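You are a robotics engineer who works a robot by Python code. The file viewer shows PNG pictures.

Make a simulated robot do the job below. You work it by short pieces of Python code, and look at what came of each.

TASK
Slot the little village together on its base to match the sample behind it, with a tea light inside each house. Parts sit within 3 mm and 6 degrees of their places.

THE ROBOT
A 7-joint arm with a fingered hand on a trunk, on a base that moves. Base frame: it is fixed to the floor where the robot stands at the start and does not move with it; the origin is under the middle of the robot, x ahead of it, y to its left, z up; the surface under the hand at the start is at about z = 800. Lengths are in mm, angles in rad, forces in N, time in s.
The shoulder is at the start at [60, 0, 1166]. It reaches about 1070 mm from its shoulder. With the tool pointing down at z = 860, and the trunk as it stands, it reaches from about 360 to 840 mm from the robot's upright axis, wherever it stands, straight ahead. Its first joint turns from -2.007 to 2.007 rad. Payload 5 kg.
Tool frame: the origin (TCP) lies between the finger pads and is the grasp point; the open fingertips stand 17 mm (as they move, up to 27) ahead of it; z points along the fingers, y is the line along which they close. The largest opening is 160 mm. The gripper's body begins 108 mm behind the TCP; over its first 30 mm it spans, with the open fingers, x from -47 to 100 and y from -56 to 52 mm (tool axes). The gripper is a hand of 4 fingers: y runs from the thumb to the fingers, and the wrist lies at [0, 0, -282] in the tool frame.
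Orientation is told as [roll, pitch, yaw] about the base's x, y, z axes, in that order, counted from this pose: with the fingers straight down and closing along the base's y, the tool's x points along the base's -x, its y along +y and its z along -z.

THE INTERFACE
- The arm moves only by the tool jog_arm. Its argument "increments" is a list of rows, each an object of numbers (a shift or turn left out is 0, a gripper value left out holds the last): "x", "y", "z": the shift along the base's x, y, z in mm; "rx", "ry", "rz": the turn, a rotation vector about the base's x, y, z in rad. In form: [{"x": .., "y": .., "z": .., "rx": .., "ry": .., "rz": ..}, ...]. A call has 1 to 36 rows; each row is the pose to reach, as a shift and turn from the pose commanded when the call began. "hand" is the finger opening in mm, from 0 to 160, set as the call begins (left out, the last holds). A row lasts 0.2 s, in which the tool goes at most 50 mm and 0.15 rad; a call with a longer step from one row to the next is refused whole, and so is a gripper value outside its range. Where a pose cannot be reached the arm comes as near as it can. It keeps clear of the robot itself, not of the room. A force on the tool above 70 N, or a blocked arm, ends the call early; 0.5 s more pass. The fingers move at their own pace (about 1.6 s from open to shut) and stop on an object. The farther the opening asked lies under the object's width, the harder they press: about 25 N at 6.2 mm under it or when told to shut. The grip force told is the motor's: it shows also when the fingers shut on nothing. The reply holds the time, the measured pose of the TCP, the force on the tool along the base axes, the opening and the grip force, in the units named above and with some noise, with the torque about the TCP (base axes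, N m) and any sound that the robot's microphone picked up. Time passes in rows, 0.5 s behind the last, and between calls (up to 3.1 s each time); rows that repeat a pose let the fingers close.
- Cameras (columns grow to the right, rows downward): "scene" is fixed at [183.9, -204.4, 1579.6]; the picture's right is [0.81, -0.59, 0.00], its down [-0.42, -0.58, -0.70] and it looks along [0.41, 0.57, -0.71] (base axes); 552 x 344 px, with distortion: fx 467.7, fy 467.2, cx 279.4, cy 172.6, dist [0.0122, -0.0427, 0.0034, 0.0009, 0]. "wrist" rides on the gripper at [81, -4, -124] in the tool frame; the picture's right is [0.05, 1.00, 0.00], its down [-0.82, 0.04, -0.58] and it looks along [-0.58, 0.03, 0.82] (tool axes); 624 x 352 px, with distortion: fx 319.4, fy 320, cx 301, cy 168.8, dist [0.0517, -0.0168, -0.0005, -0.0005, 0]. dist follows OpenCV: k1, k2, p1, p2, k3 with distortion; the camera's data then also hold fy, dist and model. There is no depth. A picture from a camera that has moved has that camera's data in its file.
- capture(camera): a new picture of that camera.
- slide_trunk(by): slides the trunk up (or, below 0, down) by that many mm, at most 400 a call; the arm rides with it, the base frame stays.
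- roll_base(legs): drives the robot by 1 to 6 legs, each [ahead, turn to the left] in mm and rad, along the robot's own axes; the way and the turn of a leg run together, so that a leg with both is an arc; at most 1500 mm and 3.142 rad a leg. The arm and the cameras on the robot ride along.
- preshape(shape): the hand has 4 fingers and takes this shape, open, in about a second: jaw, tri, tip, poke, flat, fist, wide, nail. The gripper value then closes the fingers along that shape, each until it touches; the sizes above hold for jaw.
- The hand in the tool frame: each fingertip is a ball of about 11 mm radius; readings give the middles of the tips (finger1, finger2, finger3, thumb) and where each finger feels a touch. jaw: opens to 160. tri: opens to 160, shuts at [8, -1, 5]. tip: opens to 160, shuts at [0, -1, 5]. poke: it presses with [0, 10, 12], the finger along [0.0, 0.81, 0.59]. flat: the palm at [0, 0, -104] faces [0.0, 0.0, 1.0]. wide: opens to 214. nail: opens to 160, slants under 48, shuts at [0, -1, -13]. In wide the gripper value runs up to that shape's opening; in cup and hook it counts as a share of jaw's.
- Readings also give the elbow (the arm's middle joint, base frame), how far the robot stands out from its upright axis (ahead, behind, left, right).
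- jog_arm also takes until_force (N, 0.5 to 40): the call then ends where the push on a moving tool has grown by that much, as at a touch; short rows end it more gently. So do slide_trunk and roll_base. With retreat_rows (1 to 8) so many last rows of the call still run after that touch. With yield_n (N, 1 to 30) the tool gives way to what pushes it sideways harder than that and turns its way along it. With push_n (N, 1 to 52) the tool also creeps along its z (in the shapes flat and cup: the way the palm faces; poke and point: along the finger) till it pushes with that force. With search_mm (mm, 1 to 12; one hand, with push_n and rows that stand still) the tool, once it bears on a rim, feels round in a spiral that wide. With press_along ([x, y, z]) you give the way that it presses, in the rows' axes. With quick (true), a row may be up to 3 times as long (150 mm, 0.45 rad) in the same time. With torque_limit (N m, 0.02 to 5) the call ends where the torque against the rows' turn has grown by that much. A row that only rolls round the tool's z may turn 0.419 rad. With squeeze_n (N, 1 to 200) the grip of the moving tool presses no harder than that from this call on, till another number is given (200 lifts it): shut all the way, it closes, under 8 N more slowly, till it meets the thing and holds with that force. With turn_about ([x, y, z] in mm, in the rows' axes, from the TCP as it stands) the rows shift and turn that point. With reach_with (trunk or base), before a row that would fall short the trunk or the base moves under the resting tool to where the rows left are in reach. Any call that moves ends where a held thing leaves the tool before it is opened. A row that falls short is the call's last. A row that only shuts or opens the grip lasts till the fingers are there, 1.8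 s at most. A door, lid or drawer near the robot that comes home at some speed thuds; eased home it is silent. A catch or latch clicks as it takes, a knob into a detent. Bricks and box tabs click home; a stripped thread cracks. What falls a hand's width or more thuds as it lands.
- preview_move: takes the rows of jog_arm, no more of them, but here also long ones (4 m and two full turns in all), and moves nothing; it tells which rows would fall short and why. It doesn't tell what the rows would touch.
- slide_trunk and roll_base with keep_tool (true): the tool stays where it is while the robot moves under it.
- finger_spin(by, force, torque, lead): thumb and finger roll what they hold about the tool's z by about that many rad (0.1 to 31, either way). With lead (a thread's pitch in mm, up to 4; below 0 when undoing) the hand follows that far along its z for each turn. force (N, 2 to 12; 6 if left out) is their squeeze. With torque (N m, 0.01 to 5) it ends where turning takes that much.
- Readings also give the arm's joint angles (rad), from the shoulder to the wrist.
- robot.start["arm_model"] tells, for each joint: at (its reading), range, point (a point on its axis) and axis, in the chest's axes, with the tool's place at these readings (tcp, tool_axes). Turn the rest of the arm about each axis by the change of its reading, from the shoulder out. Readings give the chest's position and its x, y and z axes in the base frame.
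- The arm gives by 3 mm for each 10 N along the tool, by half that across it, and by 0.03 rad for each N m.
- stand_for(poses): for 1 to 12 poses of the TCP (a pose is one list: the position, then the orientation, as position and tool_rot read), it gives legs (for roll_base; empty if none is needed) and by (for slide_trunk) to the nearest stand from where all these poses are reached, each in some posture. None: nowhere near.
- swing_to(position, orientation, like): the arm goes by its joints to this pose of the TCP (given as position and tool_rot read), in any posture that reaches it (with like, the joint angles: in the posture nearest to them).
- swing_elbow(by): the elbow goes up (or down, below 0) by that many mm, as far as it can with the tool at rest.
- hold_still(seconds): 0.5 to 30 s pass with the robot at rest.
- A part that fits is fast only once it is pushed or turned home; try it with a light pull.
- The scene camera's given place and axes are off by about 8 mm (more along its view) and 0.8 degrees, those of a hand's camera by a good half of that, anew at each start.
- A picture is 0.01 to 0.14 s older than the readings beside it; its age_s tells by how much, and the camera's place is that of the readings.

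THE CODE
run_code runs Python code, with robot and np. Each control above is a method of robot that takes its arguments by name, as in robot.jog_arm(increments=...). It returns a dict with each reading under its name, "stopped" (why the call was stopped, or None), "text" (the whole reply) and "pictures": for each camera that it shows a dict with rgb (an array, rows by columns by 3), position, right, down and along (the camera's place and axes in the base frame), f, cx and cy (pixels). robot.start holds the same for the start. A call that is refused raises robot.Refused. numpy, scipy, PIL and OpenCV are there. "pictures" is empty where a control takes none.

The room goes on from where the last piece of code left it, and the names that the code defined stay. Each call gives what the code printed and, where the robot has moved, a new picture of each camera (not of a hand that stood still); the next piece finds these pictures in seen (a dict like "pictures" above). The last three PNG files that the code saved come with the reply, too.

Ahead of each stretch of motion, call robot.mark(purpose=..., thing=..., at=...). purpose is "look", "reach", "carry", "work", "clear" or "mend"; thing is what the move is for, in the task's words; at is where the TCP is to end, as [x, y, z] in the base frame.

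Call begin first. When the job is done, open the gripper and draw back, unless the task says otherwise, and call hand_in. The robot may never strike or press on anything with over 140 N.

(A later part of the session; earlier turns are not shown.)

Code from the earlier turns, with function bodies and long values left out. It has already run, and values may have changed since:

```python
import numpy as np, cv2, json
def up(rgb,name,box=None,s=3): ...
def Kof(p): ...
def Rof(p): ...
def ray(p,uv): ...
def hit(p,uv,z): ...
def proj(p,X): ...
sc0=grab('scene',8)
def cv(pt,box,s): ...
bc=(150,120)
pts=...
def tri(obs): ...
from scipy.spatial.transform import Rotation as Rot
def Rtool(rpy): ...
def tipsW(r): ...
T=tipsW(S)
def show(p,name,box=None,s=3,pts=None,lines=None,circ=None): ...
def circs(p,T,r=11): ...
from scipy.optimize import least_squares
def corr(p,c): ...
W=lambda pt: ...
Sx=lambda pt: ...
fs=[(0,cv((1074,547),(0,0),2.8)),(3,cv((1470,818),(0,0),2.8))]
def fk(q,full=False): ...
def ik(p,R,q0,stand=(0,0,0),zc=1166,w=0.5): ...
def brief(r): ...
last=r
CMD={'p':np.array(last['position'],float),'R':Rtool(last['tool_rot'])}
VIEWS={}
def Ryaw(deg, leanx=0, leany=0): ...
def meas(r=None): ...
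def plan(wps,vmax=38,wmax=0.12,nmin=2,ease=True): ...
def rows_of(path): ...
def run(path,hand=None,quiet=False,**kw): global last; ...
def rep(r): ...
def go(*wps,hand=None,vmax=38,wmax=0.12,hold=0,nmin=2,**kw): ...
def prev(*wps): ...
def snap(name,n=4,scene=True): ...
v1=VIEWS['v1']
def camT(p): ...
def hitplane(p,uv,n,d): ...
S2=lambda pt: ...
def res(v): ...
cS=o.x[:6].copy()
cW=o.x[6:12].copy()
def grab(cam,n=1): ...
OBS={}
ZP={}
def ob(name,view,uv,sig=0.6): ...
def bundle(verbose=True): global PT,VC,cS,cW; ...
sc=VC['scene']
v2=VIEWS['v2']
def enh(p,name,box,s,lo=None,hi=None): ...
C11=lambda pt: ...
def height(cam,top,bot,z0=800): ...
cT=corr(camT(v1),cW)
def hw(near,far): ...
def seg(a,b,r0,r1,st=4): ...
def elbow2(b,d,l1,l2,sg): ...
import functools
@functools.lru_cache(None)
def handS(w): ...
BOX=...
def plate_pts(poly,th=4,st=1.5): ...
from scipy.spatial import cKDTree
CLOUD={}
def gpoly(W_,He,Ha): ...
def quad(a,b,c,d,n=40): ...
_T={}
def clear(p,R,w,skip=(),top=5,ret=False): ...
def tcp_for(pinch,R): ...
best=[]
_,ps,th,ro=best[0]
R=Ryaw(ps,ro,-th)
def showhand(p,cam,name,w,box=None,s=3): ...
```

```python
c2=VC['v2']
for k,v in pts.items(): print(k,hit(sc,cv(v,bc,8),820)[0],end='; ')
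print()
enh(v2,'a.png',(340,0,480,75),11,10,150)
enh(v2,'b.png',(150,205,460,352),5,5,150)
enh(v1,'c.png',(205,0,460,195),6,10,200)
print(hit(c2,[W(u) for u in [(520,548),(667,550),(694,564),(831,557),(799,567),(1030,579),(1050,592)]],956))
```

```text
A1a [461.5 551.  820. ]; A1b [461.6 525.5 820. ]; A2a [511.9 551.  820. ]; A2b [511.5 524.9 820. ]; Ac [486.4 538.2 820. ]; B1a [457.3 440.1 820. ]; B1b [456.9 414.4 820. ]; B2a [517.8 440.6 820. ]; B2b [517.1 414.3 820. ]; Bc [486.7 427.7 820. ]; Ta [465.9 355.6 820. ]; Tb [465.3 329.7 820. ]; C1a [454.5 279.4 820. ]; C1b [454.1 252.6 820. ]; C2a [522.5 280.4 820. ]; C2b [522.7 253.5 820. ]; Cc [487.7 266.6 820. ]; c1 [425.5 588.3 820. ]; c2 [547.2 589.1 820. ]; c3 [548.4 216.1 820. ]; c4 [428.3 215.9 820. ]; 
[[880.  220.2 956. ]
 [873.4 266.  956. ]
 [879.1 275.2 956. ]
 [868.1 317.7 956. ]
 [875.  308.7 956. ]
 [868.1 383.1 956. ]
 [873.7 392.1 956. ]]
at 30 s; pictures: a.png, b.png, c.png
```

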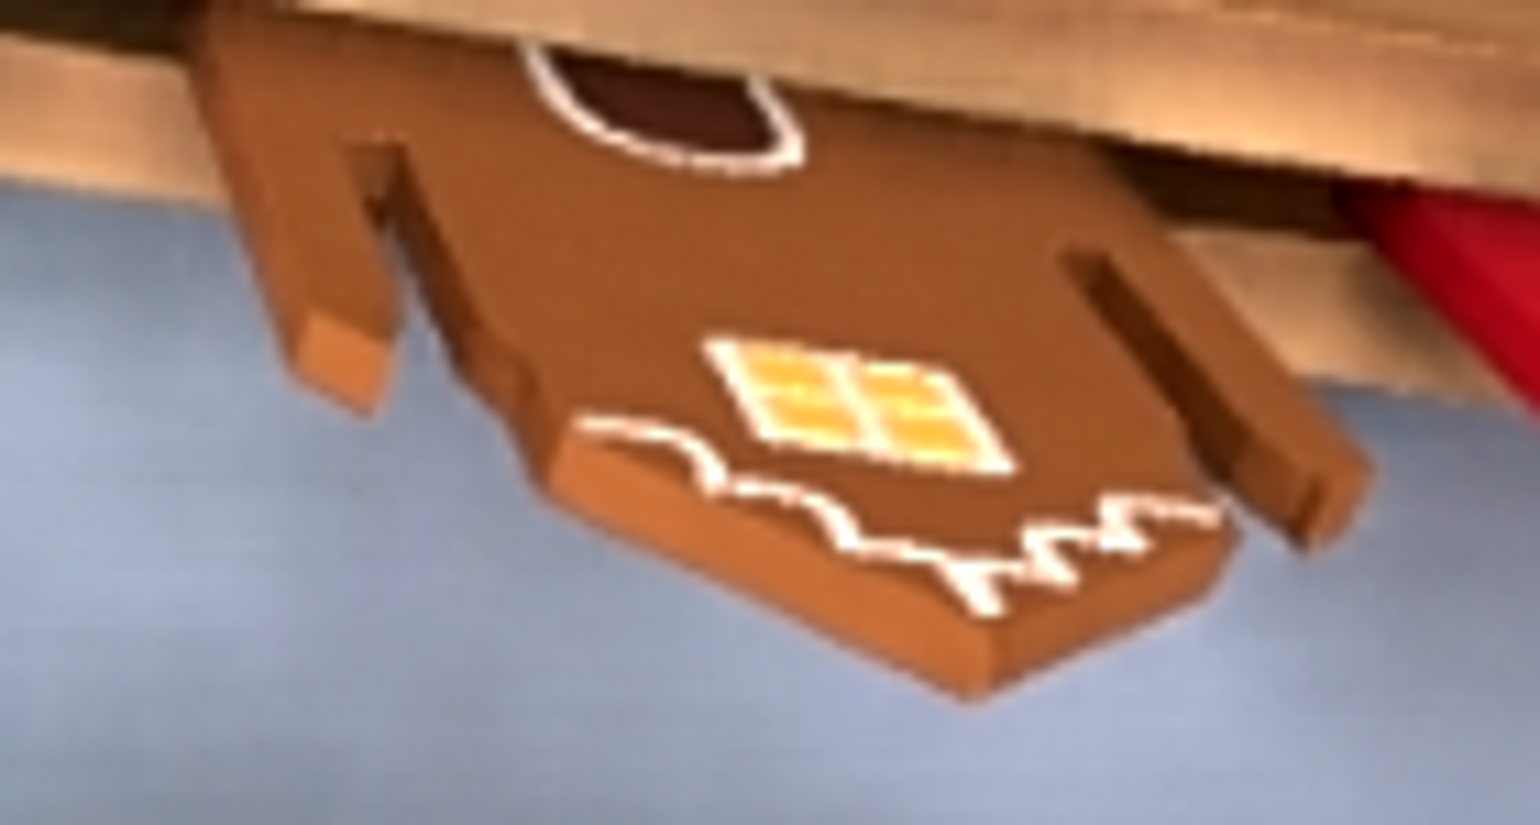

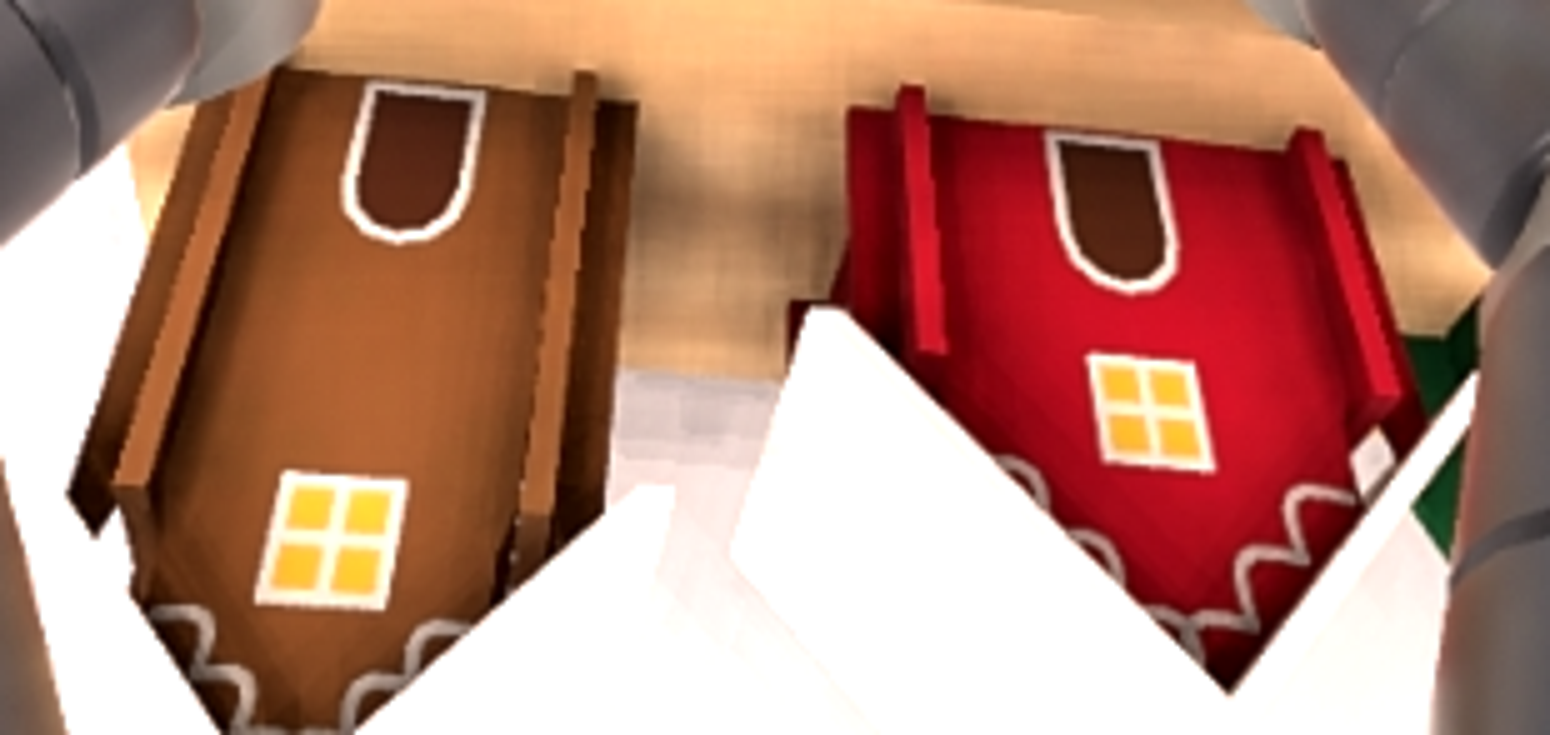

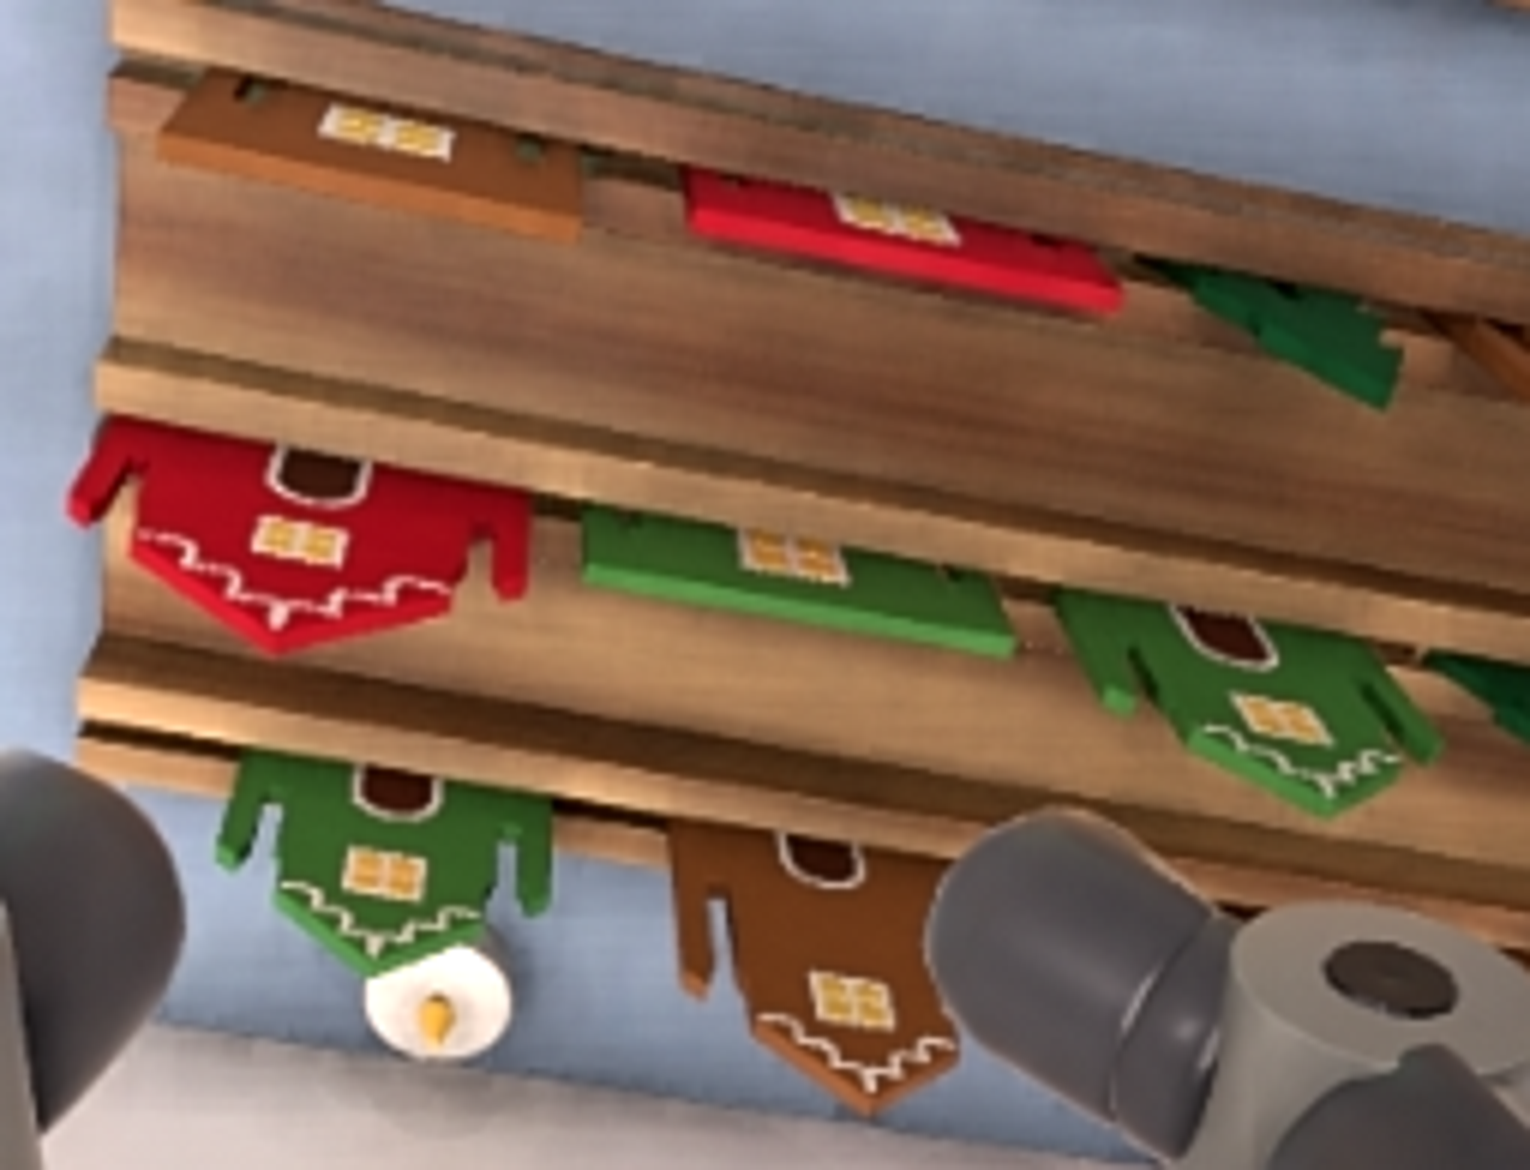

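```python
def checkpath(wps,w,skip=(),**k):
    path=plan(wps,vmax=8,wmax=0.04); worst={}
    for i,(p,R) in enumerate(path):
        for d,n,l in clear(p,R,w,skip=skip,top=6):
            if n not in worst or d<worst[n][0]: worst[n]=(d,l,np.round(p).tolist())
    o=sorted(worst.items(),key=lambda a:a[1][0])[:5]; print('clear:',o); return o[0][1][0]
R=Ryaw(4,3,-7); P=tcp_for((806,274,815),R)
wps=[(P+[-3,0,130],R),(P+[0,0,50],R)]
checkpath(wps,50)
r=go(*wps,hand=50,vmax=25)
p=snap('v3')
c=corr(p,cW); th=np.linspace(0,2*np.pi,40)
ring=lambda C,r_:np.array(C)+np.c_[r_*np.cos(th),r_*np.sin(th),0*th]
show(c,'a.png',None,2.5,lines=[proj(c,ring(PT['tl2'],18)),proj(c,ring([806,274,800],18)),proj(c,np.linspace([840,178,800],[840,577,800],20))])
show(p['scene'],'b.png',(280,60,470,220),7)
```

```text
clear: [('ped', (4.8, 'idle', [805.0, 275.0, 872.0])), ('gBrM', (5.3, 'idle', [805.0, 275.0, 870.0])), ('smpbase', (12.4, 'idle', [805.0, 275.0, 902.0])), ('gRdB', (23.3, 'idle', [805.0, 275.0, 870.0])), ('smp', (27.2, 'body', [805.0, 275.0, 878.0]))]
t 31.8 pos [804.7, 273.7, 870.5] rot [0.045, -0.124, 0.07] F [0.1, -0.2, -0.2] T [-0.02, -0.03, -0.01] w 49.4 g 0.1 | err [-0.6 -1.   0.5] [1. 2. 3.] q [0.0, 0.923, 0.218, 1.356, -0.433, 0.883, -1.609] cz 1165.3
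   > joints allow a turn about the tool's z of: [5.585, -1.571]
at 32 s; pictures: scene, wrist, a.png, b.png
```

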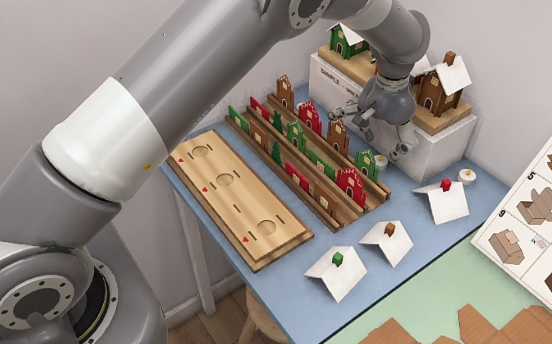

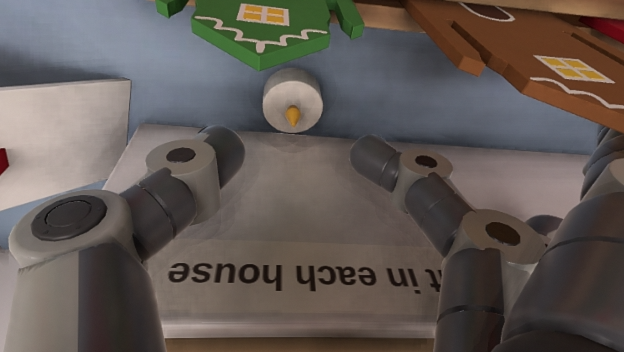

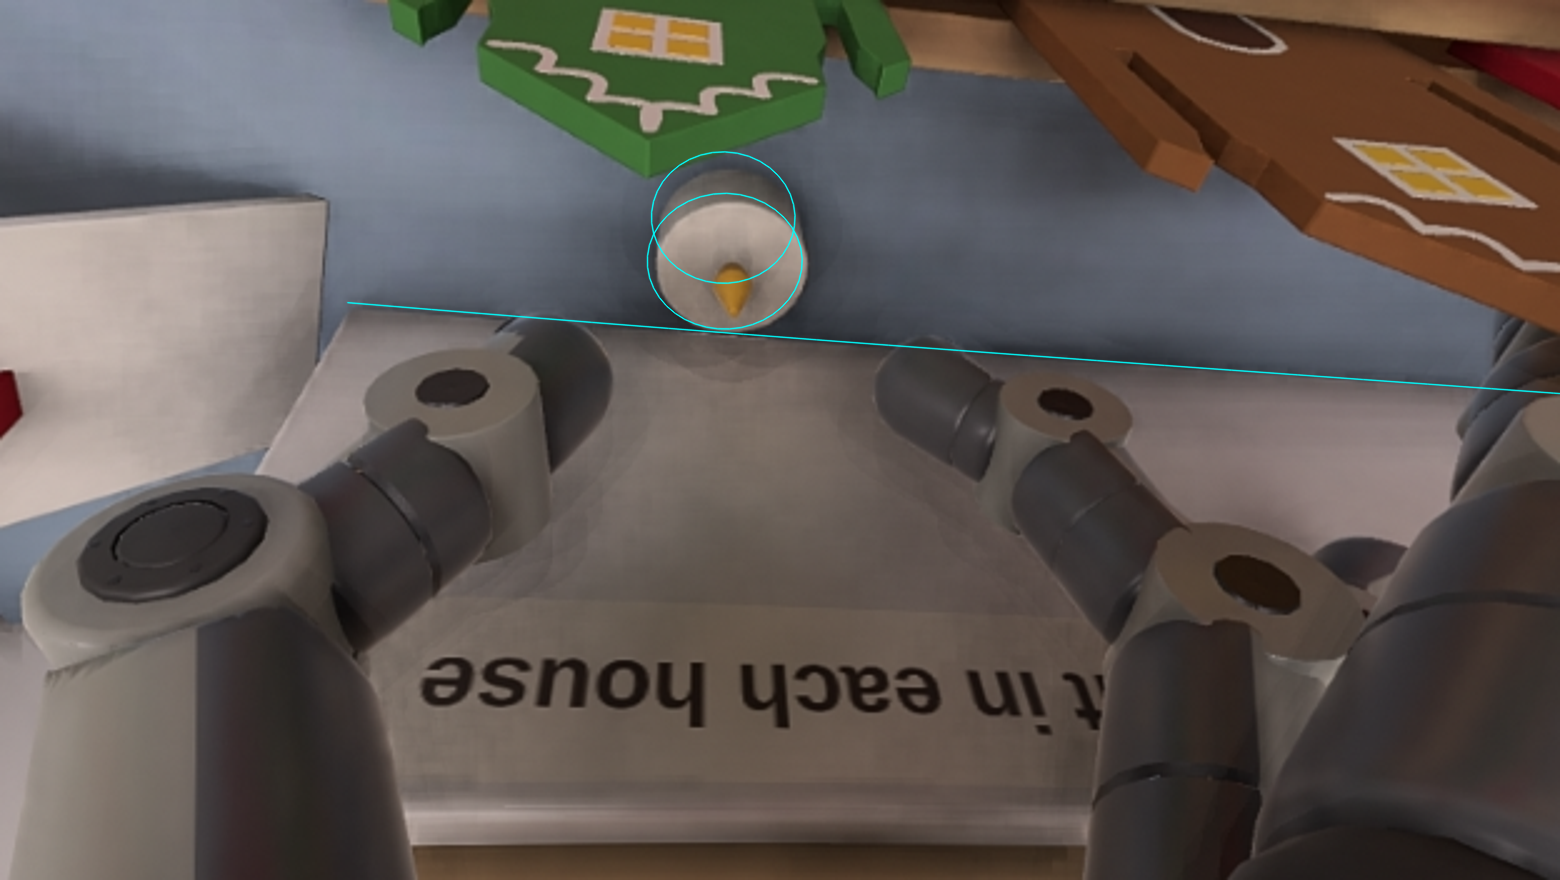

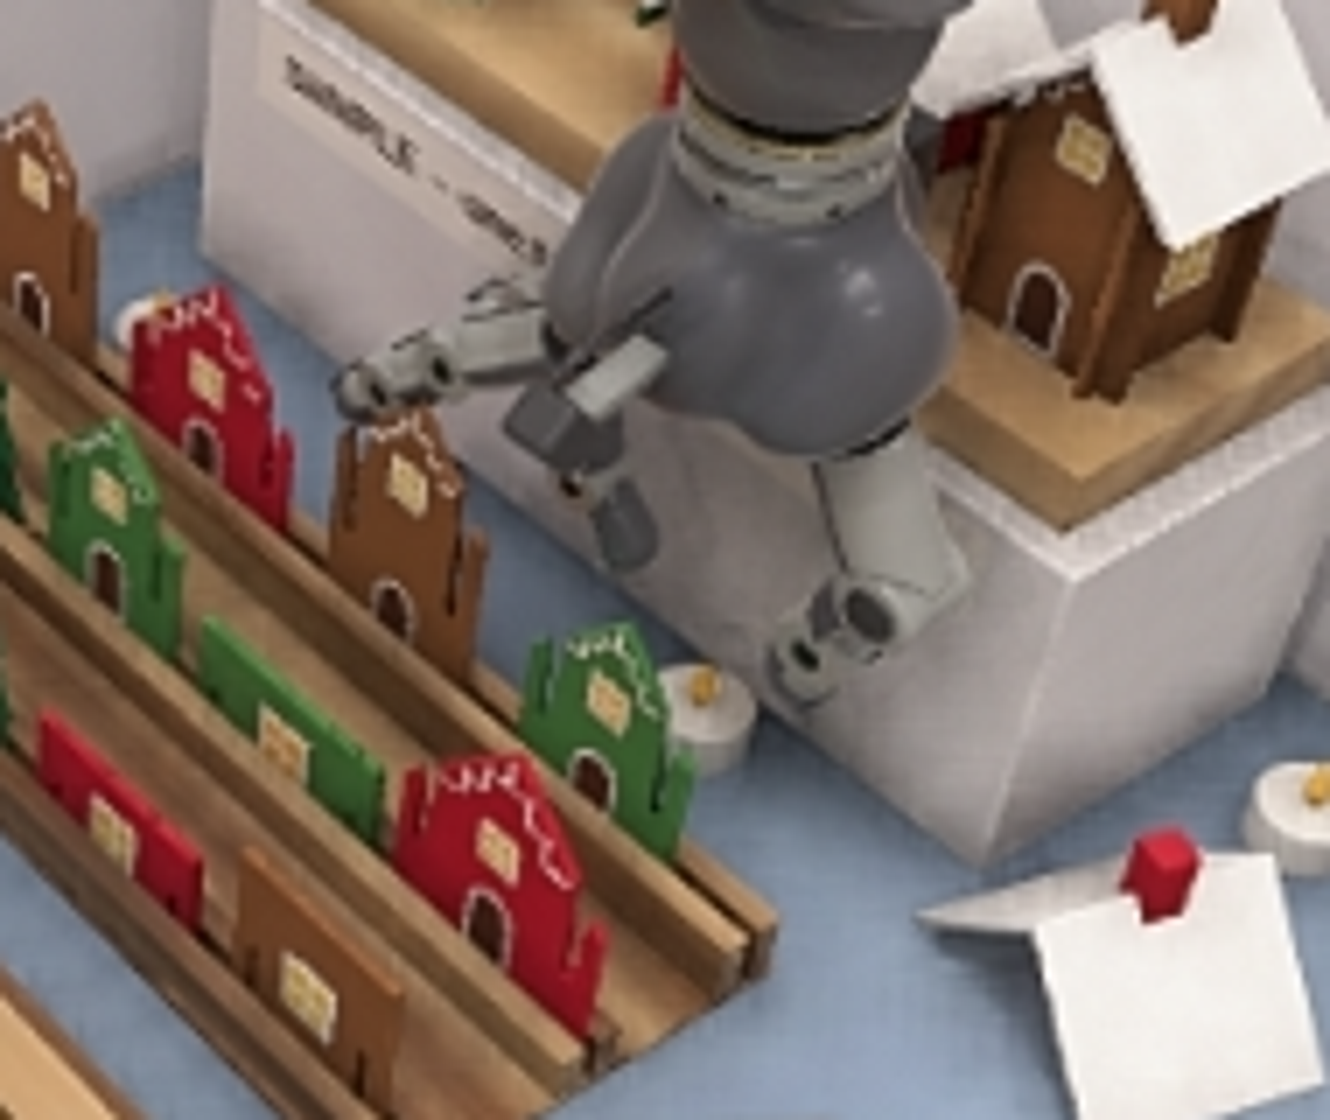

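```python
ob('tl2','v3',W((731.5,266)),0.4); ob('grB','v3',W((650,177)),0.4); ob('pedR','v3',W((347,307))); ob('p11','v3',W((328,201)))
ob('tl2b','v3',W((728,231)),0.8); ob('tl2b','v2',W((736,141)),0.8); ZP['tl2b']=800
ob('grW1','v3',W((603,9)),0.4); ob('grW2','v3',W((723,65)),0.4); ob('grW1','v1',cv((352,847),(205,0),6),0.5); ob('grW2','v1',cv((422,899),(205,0),6),0.5); ob('grW2','v2',W((725,27)),0.4)
ob('brW1','v3',W((1335,139)),0.4); ob('brW1','v2',cv((702,339),(340,0),11),0.4); ob('brW1','v1',cv((812,969),(205,0),6),0.5)
ob('brW2','v3',W((1537,207)),0.4); ob('brW2','v2',cv((1020,474),(340,0),11),0.4); ob('brW2','v1',cv((895,1033),(205,0),6),0.5)
ob('brE','v3',W((1197,190)),0.4); ob('brE','v2',cv((373,416),(340,0),11),0.4); ob('brE','v1',cv((702,998),(205,0),6),0.5)
bundle(False)
for n in ['tl2','tl2b','grB','pedR','p11','grW1','grW2','brW1','brW2','brE','brB','pedtop']: print(n,PT[n],{k:np.round(proj(VC[k],PT[n])[0]-u,1).tolist() for k,(u,s) in OBS[n].items()})
print('dia',np.linalg.norm(np.diff(hit(VC['v3'],[W((656,262)),W((807,270))],PT['tl2'][2]),axis=0)))
cT=corr(camT(VIEWS['v3']),cW); Tt=np.array(last['fingertips'])
show(cT,'a.png',(170,90,450,220),5,circ=circs(cT,Tt[[1,3]]))
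```

```text
cS [  2.9   9.   -0.4 -18.1  -7.2  -6. ] cW [ 2.2 -1.5 -1.3 -8.9  5.2  4.1] sd [2.4 2.4 2.8 2.7 2.5 3.2] dz 0.46349157712670824 3.0220542855361896 cost 46.69295170250365
tl2 [806.6 275.4 821.2] {'v2': [0.2, -0.3], 'v1': [0.0, -0.7], 'scene': [-0.3, 0.2], 'v3': [-0.0, 0.2]}
tl2b [809.  275.4 800.5] {'v3': [0.0, -0.1], 'v2': [-0.0, 0.1]}
grB [745.9 258.3 904.1] {'v2': [-0.6, 0.5], 'v1': [-1.7, 0.5], 'scene': [0.3, -0.4], 'v3': [0.1, -0.1]}
pedR [840.  179.5 804. ] {'v2': [-0.7, -0.2], 'scene': [-1.4, 0.7], 'w0': [-1.9, -0.8], 'v3': [0.6, 0.4]}
p11 [810.8 179.9 802.1] {'scene': [-1.5, -0.1], 'w0': [0.4, 0.3], 'v2': [1.9, 0.5], 'v3': [-0.9, -0.1]}
grW1 [742.5 250.  864. ] {'v3': [0.0, -0.0], 'v1': [-0.2, 0.0]}
grW2 [742.4 265.9 879.6] {'v3': [-0.2, 0.0], 'v1': [0.2, 0.2], 'v2': [0.3, -0.1]}
brW1 [741.7 344.8 884.5] {'v3': [-0.0, -0.0], 'v2': [0.2, -0.0], 'v1': [-0.5, 0.5]}
brW2 [741.8 360.9 899.5] {'v3': [0.0, -0.0], 'v2': [-0.2, 0.2], 'v1': [0.2, -0.8]}
brE [745.4 323.  895.1] {'v3': [-0.0, 0.0], 'v2': [0.0, -0.2], 'v1': [0.2, 0.4]}
brB [746.5 355.1 919.9] {'scene': [1.3, -0.7], 'v1': [0.3, -0.4], 'v2': [-0.0, -0.0]}
pedtop [840.2 179.6 930.2] {'scene': [0.3, -0.5], 'v1': [0.0, -0.3]}
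dia 35.262201001575335
at 32 s; pictures: a.png
```

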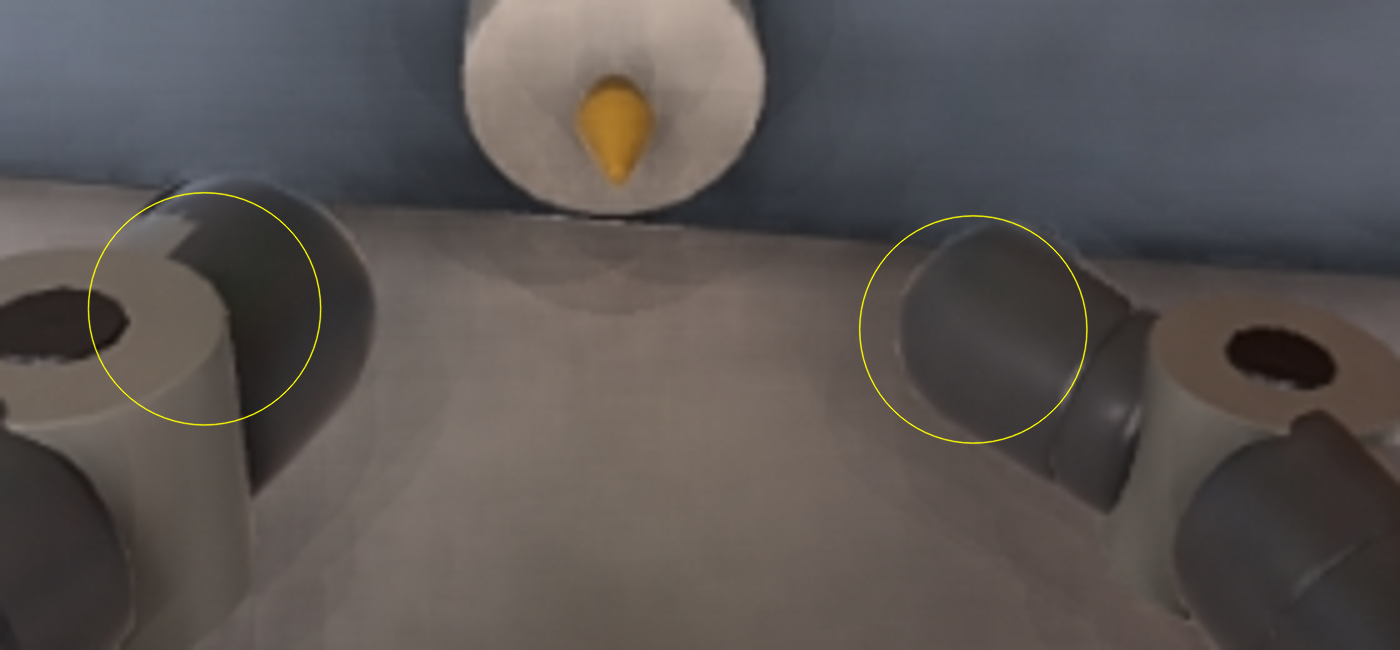

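```python
def nominal():
    cs=[camT(v) for k,v in VIEWS.items() if k!='scene']
    P=np.array([c['position'] for c in cs]); Rm=Rot.from_matrix([Rof(c) for c in cs]); M=Rm.mean()
    n=dict(cs[0]); n['position']=P.mean(0); n['right'],n['down'],n['along']=M.as_matrix()
    print(P,P.mean(0),P.std(0),1e3*(Rm*M.inv()).as_rotvec().std(0)); return n
NOM=nominal()
def toolpose(p):
    P1,R1=meas(p['rd'])
    R2=Rof(p).T@Rof(NOM); P2=np.array(p['position'])-R2@NOM['position']
    return (P1+P2)/2,Rot.from_matrix([R1,R2]).mean().as_matrix()
def camfrom(p,P,R,c=None):
    n=corr(NOM,cW if c is None else c); q=dict(p); q['position']=P+R@n['position']; q['right'],q['down'],q['along']=Rof(n)@R.T; return q
def camW(p,c=None): return camfrom(p,*toolpose(p),c)
F5=lambda pt:cv(pt,(170,90),5)
TIPOBS=[(np.array([0,49.4/2+10.5,5.5]),F5((1012,330))),(np.array([0,-49.4/2-12.5,4.2]),F5((246,305)))]
def bundle(verbose=True):
    global cS,cW,PT,VC
    names=[n for n in OBS if len(OBS[n])>1 or n in ZP]
    vs=sorted({v for n in names for v in OBS[n]}-{'scene'}); TP={k:toolpose(VIEWS[k]) for k in vs}
    def cams(v):
        C={'scene':corr(sc0,v[:6])}
        for i,k in enumerate(vs):
            d=v[12+6*i:18+6*i]; C[k]=camfrom(VIEWS[k],TP[k][0]+d[:3],Rot.from_rotvec(d[3:]).as_matrix()@TP[k][1],v[6:12])
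        return C
    v0=np.r_[cS,cW,np.zeros(6*len(vs))]; C=cams(v0); nv=len(v0)
    X0=[tri([(C[k],u) for k,(u,s) in OBS[n].items()])[0] if len(OBS[n])>1 else hit(C[list(OBS[n])[0]],list(OBS[n].values())[0][0],ZP[n])[0] for n in names]
    idx={k:[i for i,n in enumerate(names) if k in OBS[n]] for k in C}
    U={k:np.array([OBS[names[i]][k][0] for i in idx[k]]) for k in C}; SG={k:np.array([OBS[names[i]][k][1] for i in idx[k]]) for k in C}
    def res(v):
        C=cams(v); X=v[nv+1:].reshape(-1,3); r=[]
        for k in C: r.append(((proj(C[k],X[idx[k]])-U[k])/SG[k][:,None]).ravel())
        r.append([(X[i,2]-ZP[n]-v[nv])/1.0 for i,n in enumerate(names) if n in ZP]); r.append([v[nv]/8])
        for i,u in fs: r.append((proj(C['scene'],T[i])[0]-u)/2.5)
        n=corr(NOM,v[6:12])
        for x,u in TIPOBS: r.append((proj(n,x)[0]-u)/0.8)
        r+= [v[:3]/8,v[3:6]/0.014,v[6:9]/3,v[9:12]/0.006,(v[12:nv].reshape(-1,6)/[.4,.4,.4,.0012,.0012,.0012]).ravel()]
        return np.concatenate(r)
    o=least_squares(res,np.r_[v0,0,np.ravel(X0)],x_scale='jac',loss='soft_l1')
    cS=o.x[:6].copy(); cW=o.x[6:12].copy(); PT=dict(zip(names,o.x[nv+1:].reshape(-1,3))); VC=cams(o.x)
    cov=np.linalg.inv(o.jac.T@o.jac); sd=np.sqrt(np.diag(cov))
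    k6=np.array([1,1,1,1e3,1e3,1e3])
    print('cS',cS*k6,'cW',cW*k6,'sd',sd[6:12]*k6,'dz',o.x[nv],sd[nv],'cost',o.cost)
    print('tips',[proj(corr(NOM,cW),x)[0]-u for x,u in TIPOBS])
    if verbose:
        for i,n in enumerate(names): print(n,PT[n],sd[nv+1+3*i:nv+4+3*i],{k:np.round(proj(VC[k],PT[n])[0]-u,1).tolist() for k,(u,s) in OBS[n].items()})
bundle(False)
for n in ['tl2','tl2b','grB','pedR','p11','grW1','grW2','brW1','brW2','brE','brB','pedtop']: print(n,PT[n],{k:np.round(proj(VC[k],PT[n])[0]-u,1).tolist() for k,(u,s) in OBS[n].items()})
```

```text
[[  82.    -3.8 -124.8]
 [  83.1   -4.5 -123.8]
 [  82.5   -3.9 -124.1]
 [  83.5   -5.5 -124.1]
 [  81.2   -2.6 -123.5]] [  82.4   -4.1 -124.1] [0.8 1.  0.4] [1.9 1.2 1.2]
cS [  3.    8.8   0.5 -19.6  -4.6  -4.9] cW [ 0.5 -0.7  1.1 -7.4  3.8  5. ] sd [0.4 0.5 1.1 2.3 2.1 2.5] dz -1.2329054788253868 1.6480056895729545 cost 46.4535673684601
tips [array([-0.3, -0.2]), array([0.1, 0.3])]
tl2 [808.7 273.4 819.6] {'v2': [0.1, -0.2], 'v1': [0.1, -0.7], 'scene': [-0.3, 0.2], 'v3': [-0.0, 0.2]}
tl2b [811.1 273.3 798.8] {'v3': [0.0, -0.2], 'v2': [-0.1, 0.3]}
grB [748.2 256.4 902.2] {'v2': [-0.9, 0.4], 'v1': [-1.7, 0.5], 'scene': [0.4, -0.4], 'v3': [0.2, -0.1]}
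pedR [841.8 177.3 802.6] {'v2': [-0.9, -0.1], 'scene': [-1.4, 0.6], 'w0': [-1.8, -0.6], 'v3': [0.6, 0.3]}
p11 [812.7 177.6 800.4] {'scene': [-1.5, -0.1], 'w0': [0.3, 0.5], 'v2': [1.6, 0.6], 'v3': [-0.9, -0.2]}
grW1 [744.5 248.  862.6] {'v3': [0.0, -0.0], 'v1': [-0.2, 0.0]}
grW2 [744.7 264.  877.6] {'v3': [-0.1, 0.1], 'v1': [0.3, 0.1], 'v2': [0.2, -0.2]}
brW1 [743.8 342.9 883.3] {'v3': [-0.0, -0.0], 'v2': [0.2, -0.1], 'v1': [-0.4, 0.5]}
brW2 [743.9 358.9 898.3] {'v3': [0.0, -0.0], 'v2': [-0.2, 0.2], 'v1': [0.3, -0.7]}
brE [747.5 321.2 893.8] {'v3': [-0.0, 0.0], 'v2': [-0.0, -0.2], 'v1': [0.3, 0.5]}
brB [748.8 353.3 918.5] {'scene': [1.4, -0.9], 'v1': [0.4, -0.3], 'v2': [-0.1, -0.0]}
pedtop [842.1 177.4 928.6] {'scene': [0.3, -0.5], 'v1': [0.0, -0.3]}
at 32 s; pictures: none, as the robot has not moved
```

```python
def tool_from_cam(c):
    n=corr(NOM,cW); R=Rof(c).T@Rof(n); return np.array(c['position'])-R@n['position'],R
def tcp_for(pinch,R): return np.array(pinch,float)-R@np.array([0,0,5.])
Pb,Rb=tool_from_cam(VC['v3']); off=CMD['p']-Pb; print('off',off)
for k in ('ped','smpbase','smp'): BOX[k][0][0]+=2
for k in ('gBrF','gBrM','gRdB','gGrB'): CLOUD[k]=CLOUD[k]+[2,-2,-1]
BOX['rail3'][1][0]=760
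R=CMD['R']; P=tcp_for((809.2,273.4,813.8),R)
print(clear(P,R,50))
r=go((P+off,R),vmax=8,until_force=3)
if not r['stopped']:
    r=go((CMD['p'],None),hand=0,squeeze_n=8,nmin=1)
    print(r['fingertips'])
p=snap('v4'); show(p,'a.png',None,2.5)
```

```text
off [ 0.   0.1 -0.2]
[(1.3, 'rail3', 'idle'), (1.5, 'table', 'tipT'), (2.4, 'ped', 'body'), (4.8, 'gBrM', 'idle'), (4.9, 'smpbase', 'body')]
t 34.7 pos [807.9, 273.1, 821.2] rot [0.043, -0.122, 0.071] F [-0.7, -1.3, 1.2] T [-0.01, 0.03, -0.02] w 49.3 g 0.0 | err [0. 0. 0.] [0. 0. 0.] q [-0.007, 1.011, 0.209, 1.328, -0.433, 0.812, -1.581] cz 1165.3
   > touch: [-, -, -, [8.2, -41.9, 18.9]]
   > joints allow a turn about the tool's z of: [5.585, -1.745]
   > stopped in row 9: the force on the tool changed by as much as was asked; the commanded pose now lies on the row's line, as far along as the tool got
at 35 s; pictures: scene, wrist, a.png
```

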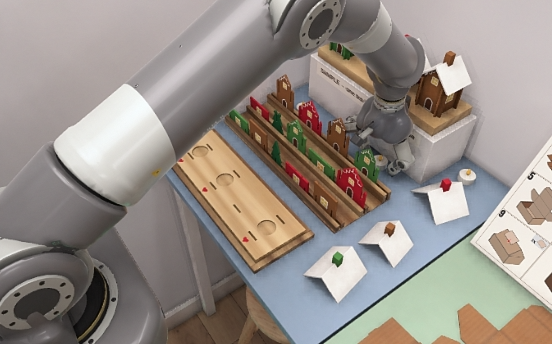

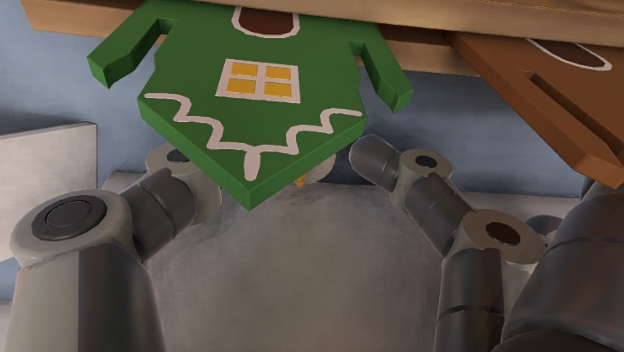

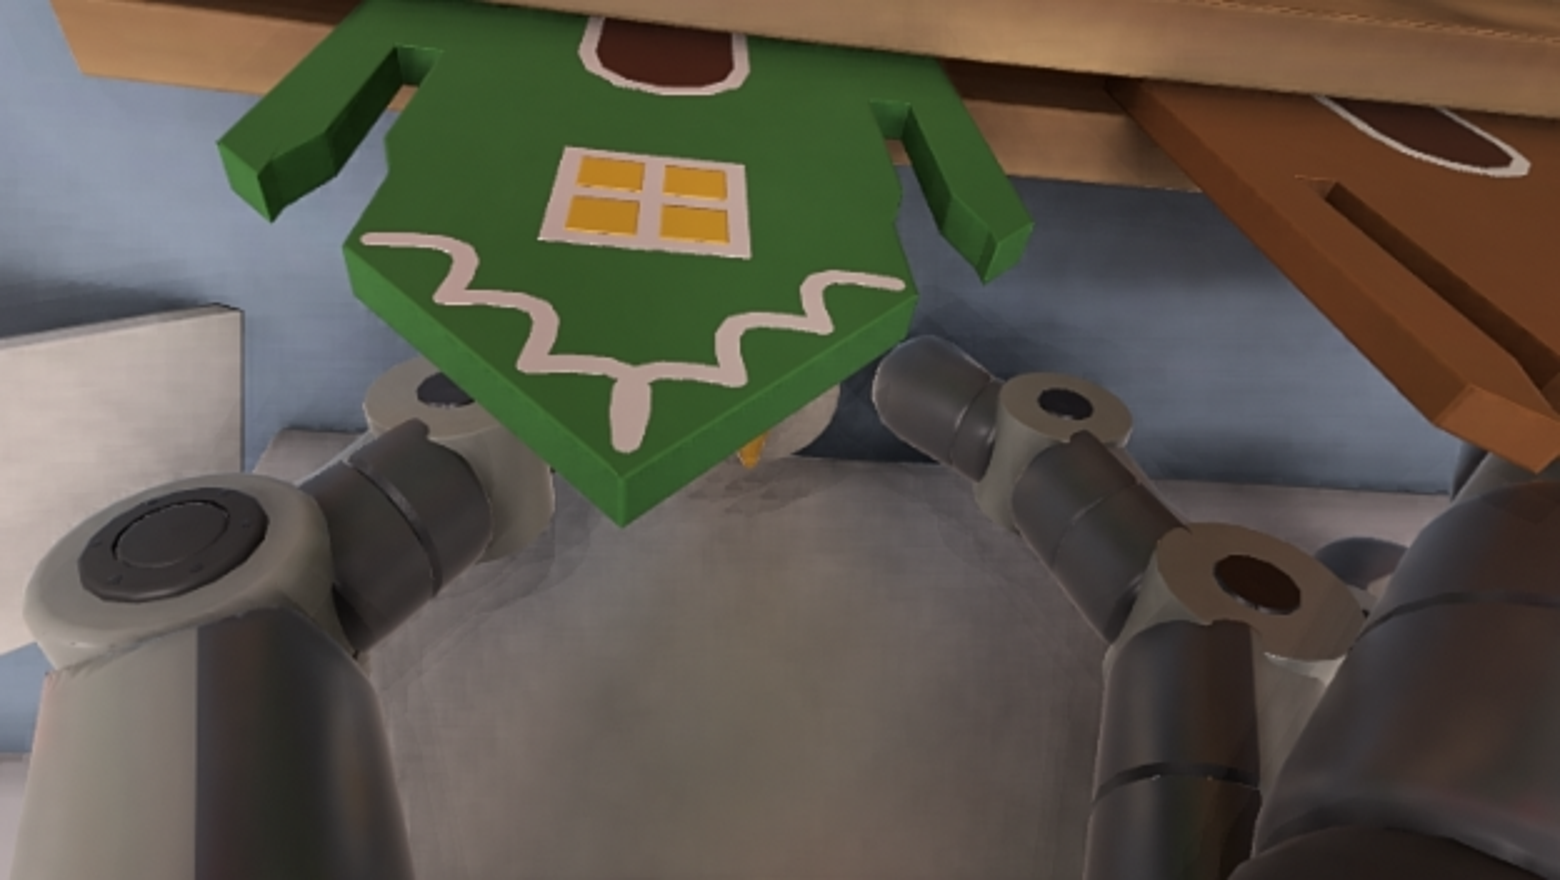

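```python
r=go((CMD['p']+[0.6,0,0.4],None),hand=0,squeeze_n=8,nmin=2)
print(r['fingertips'])
p=snap('v5',2,False); show(p,'a.png',None,2.5)
```

```text
t 36.6 pos [807.9, 273.3, 821.2] rot [0.045, -0.122, 0.071] F [0.2, -0.4, 0.8] T [-0.05, -0.02, -0.01] w 31.3 g 3.5 | err [-0.6  0.2 -0.4] [2. 0. 0.] q [-0.005, 1.012, 0.211, 1.328, -0.431, 0.812, -1.583] cz 1165.3
   > touch: [-, [-0.8, 16.9, 6.0], -, [-0.7, -19.7, 6.5]]
   > joints allow a turn about the tool's z of: [5.585, -1.745]
[[29.9, 107.9, -1.9], [0.6, 25.8, 6.1], [-29.5, 112.0, -3.6], [-0.1, -29.1, 3.7]]
at 37 s; pictures: scene, wrist, a.png
```

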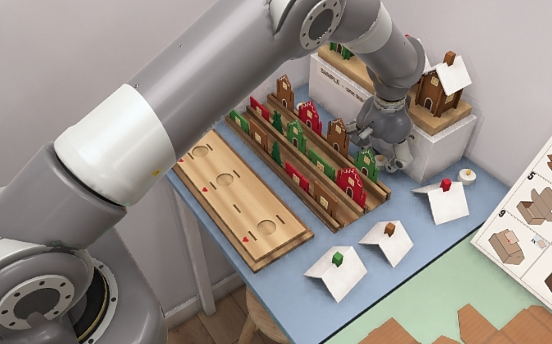

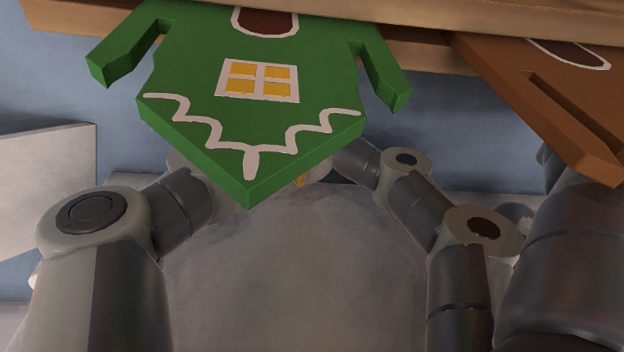

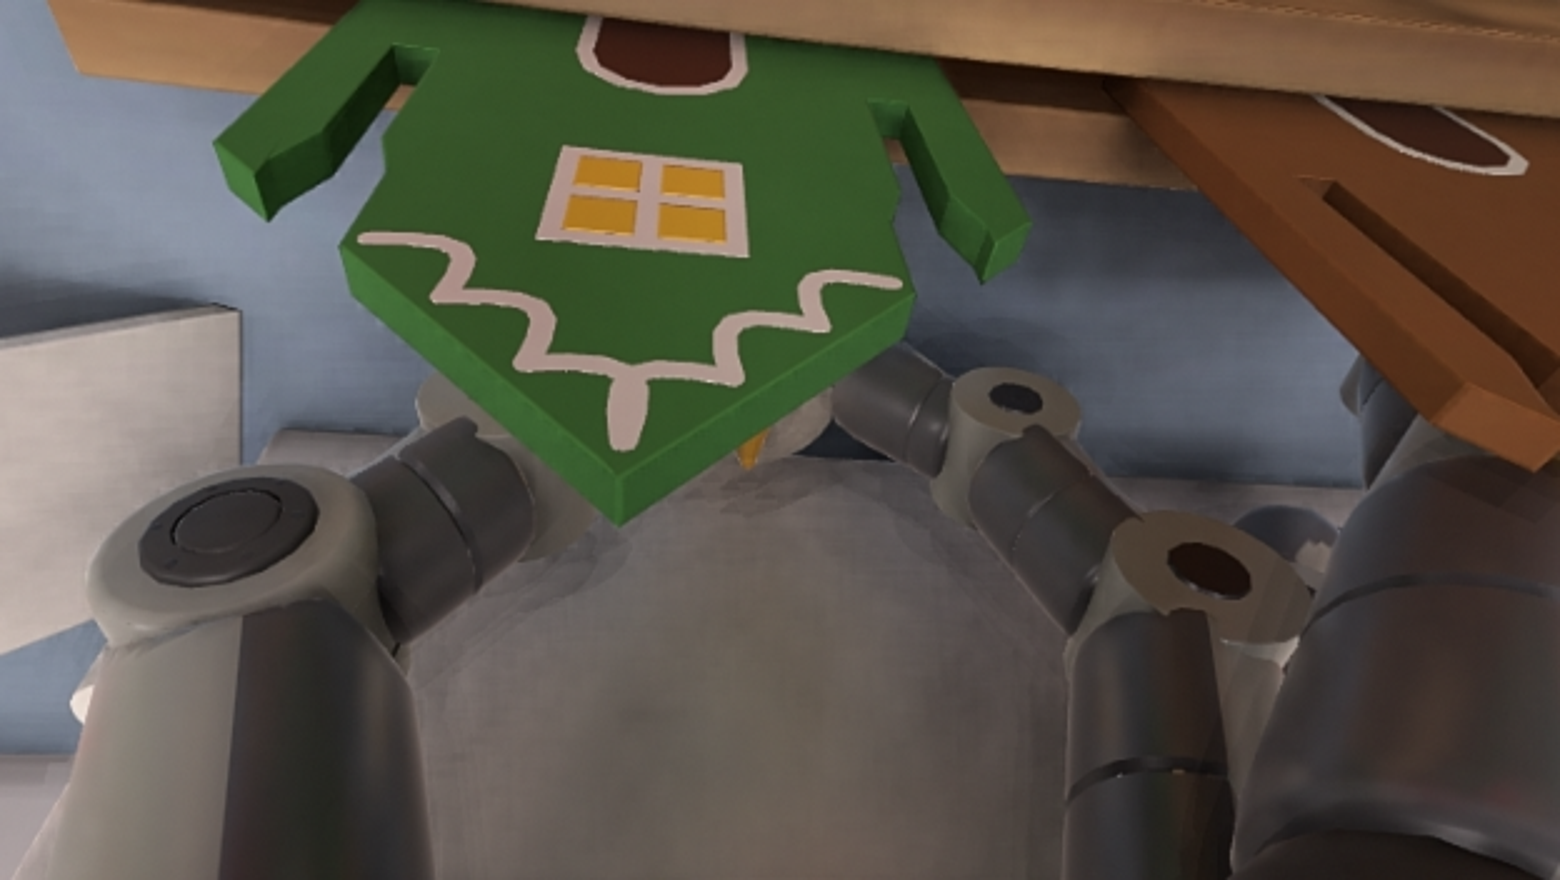

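```python
robot.mark(purpose='carry',thing='tea light',at=[486,538,838])
P=CMD['p'].copy()
r=go((P+[-1,0,60],None),(P+[-6,0,135],None),vmax=20)
print(r['fingertips'])
p=snap('v6',3); show(p,'a.png',None,2.5); show(p['scene'],'b.png',(280,40,470,220),7)
```

```text
t 38.7 pos [802.7, 272.1, 955.5] rot [0.045, -0.123, 0.071] F [-0.2, 0.3, -0.3] T [-0.02, 0.01, -0.02] w 31.5 g 4.0 | err [ 0.2 -1.  -1.1] [ 2. -1.  0.] q [0.014, 0.796, 0.241, 1.354, -0.456, 1.037, -1.669] cz 1165.3
   > touch: [-, [-1.4, 17.3, 6.1], -, [-1.6, -18.1, 4.7]]
   > joints allow a turn about the tool's z of: [5.934, -1.571]
[[30.8, 107.6, -1.8], [0.6, 25.8, 6.1], [-29.8, 108.7, -2.2], [-0.1, -29.1, 3.7]]
at 39 s; pictures: scene, wrist, a.png, b.png
```

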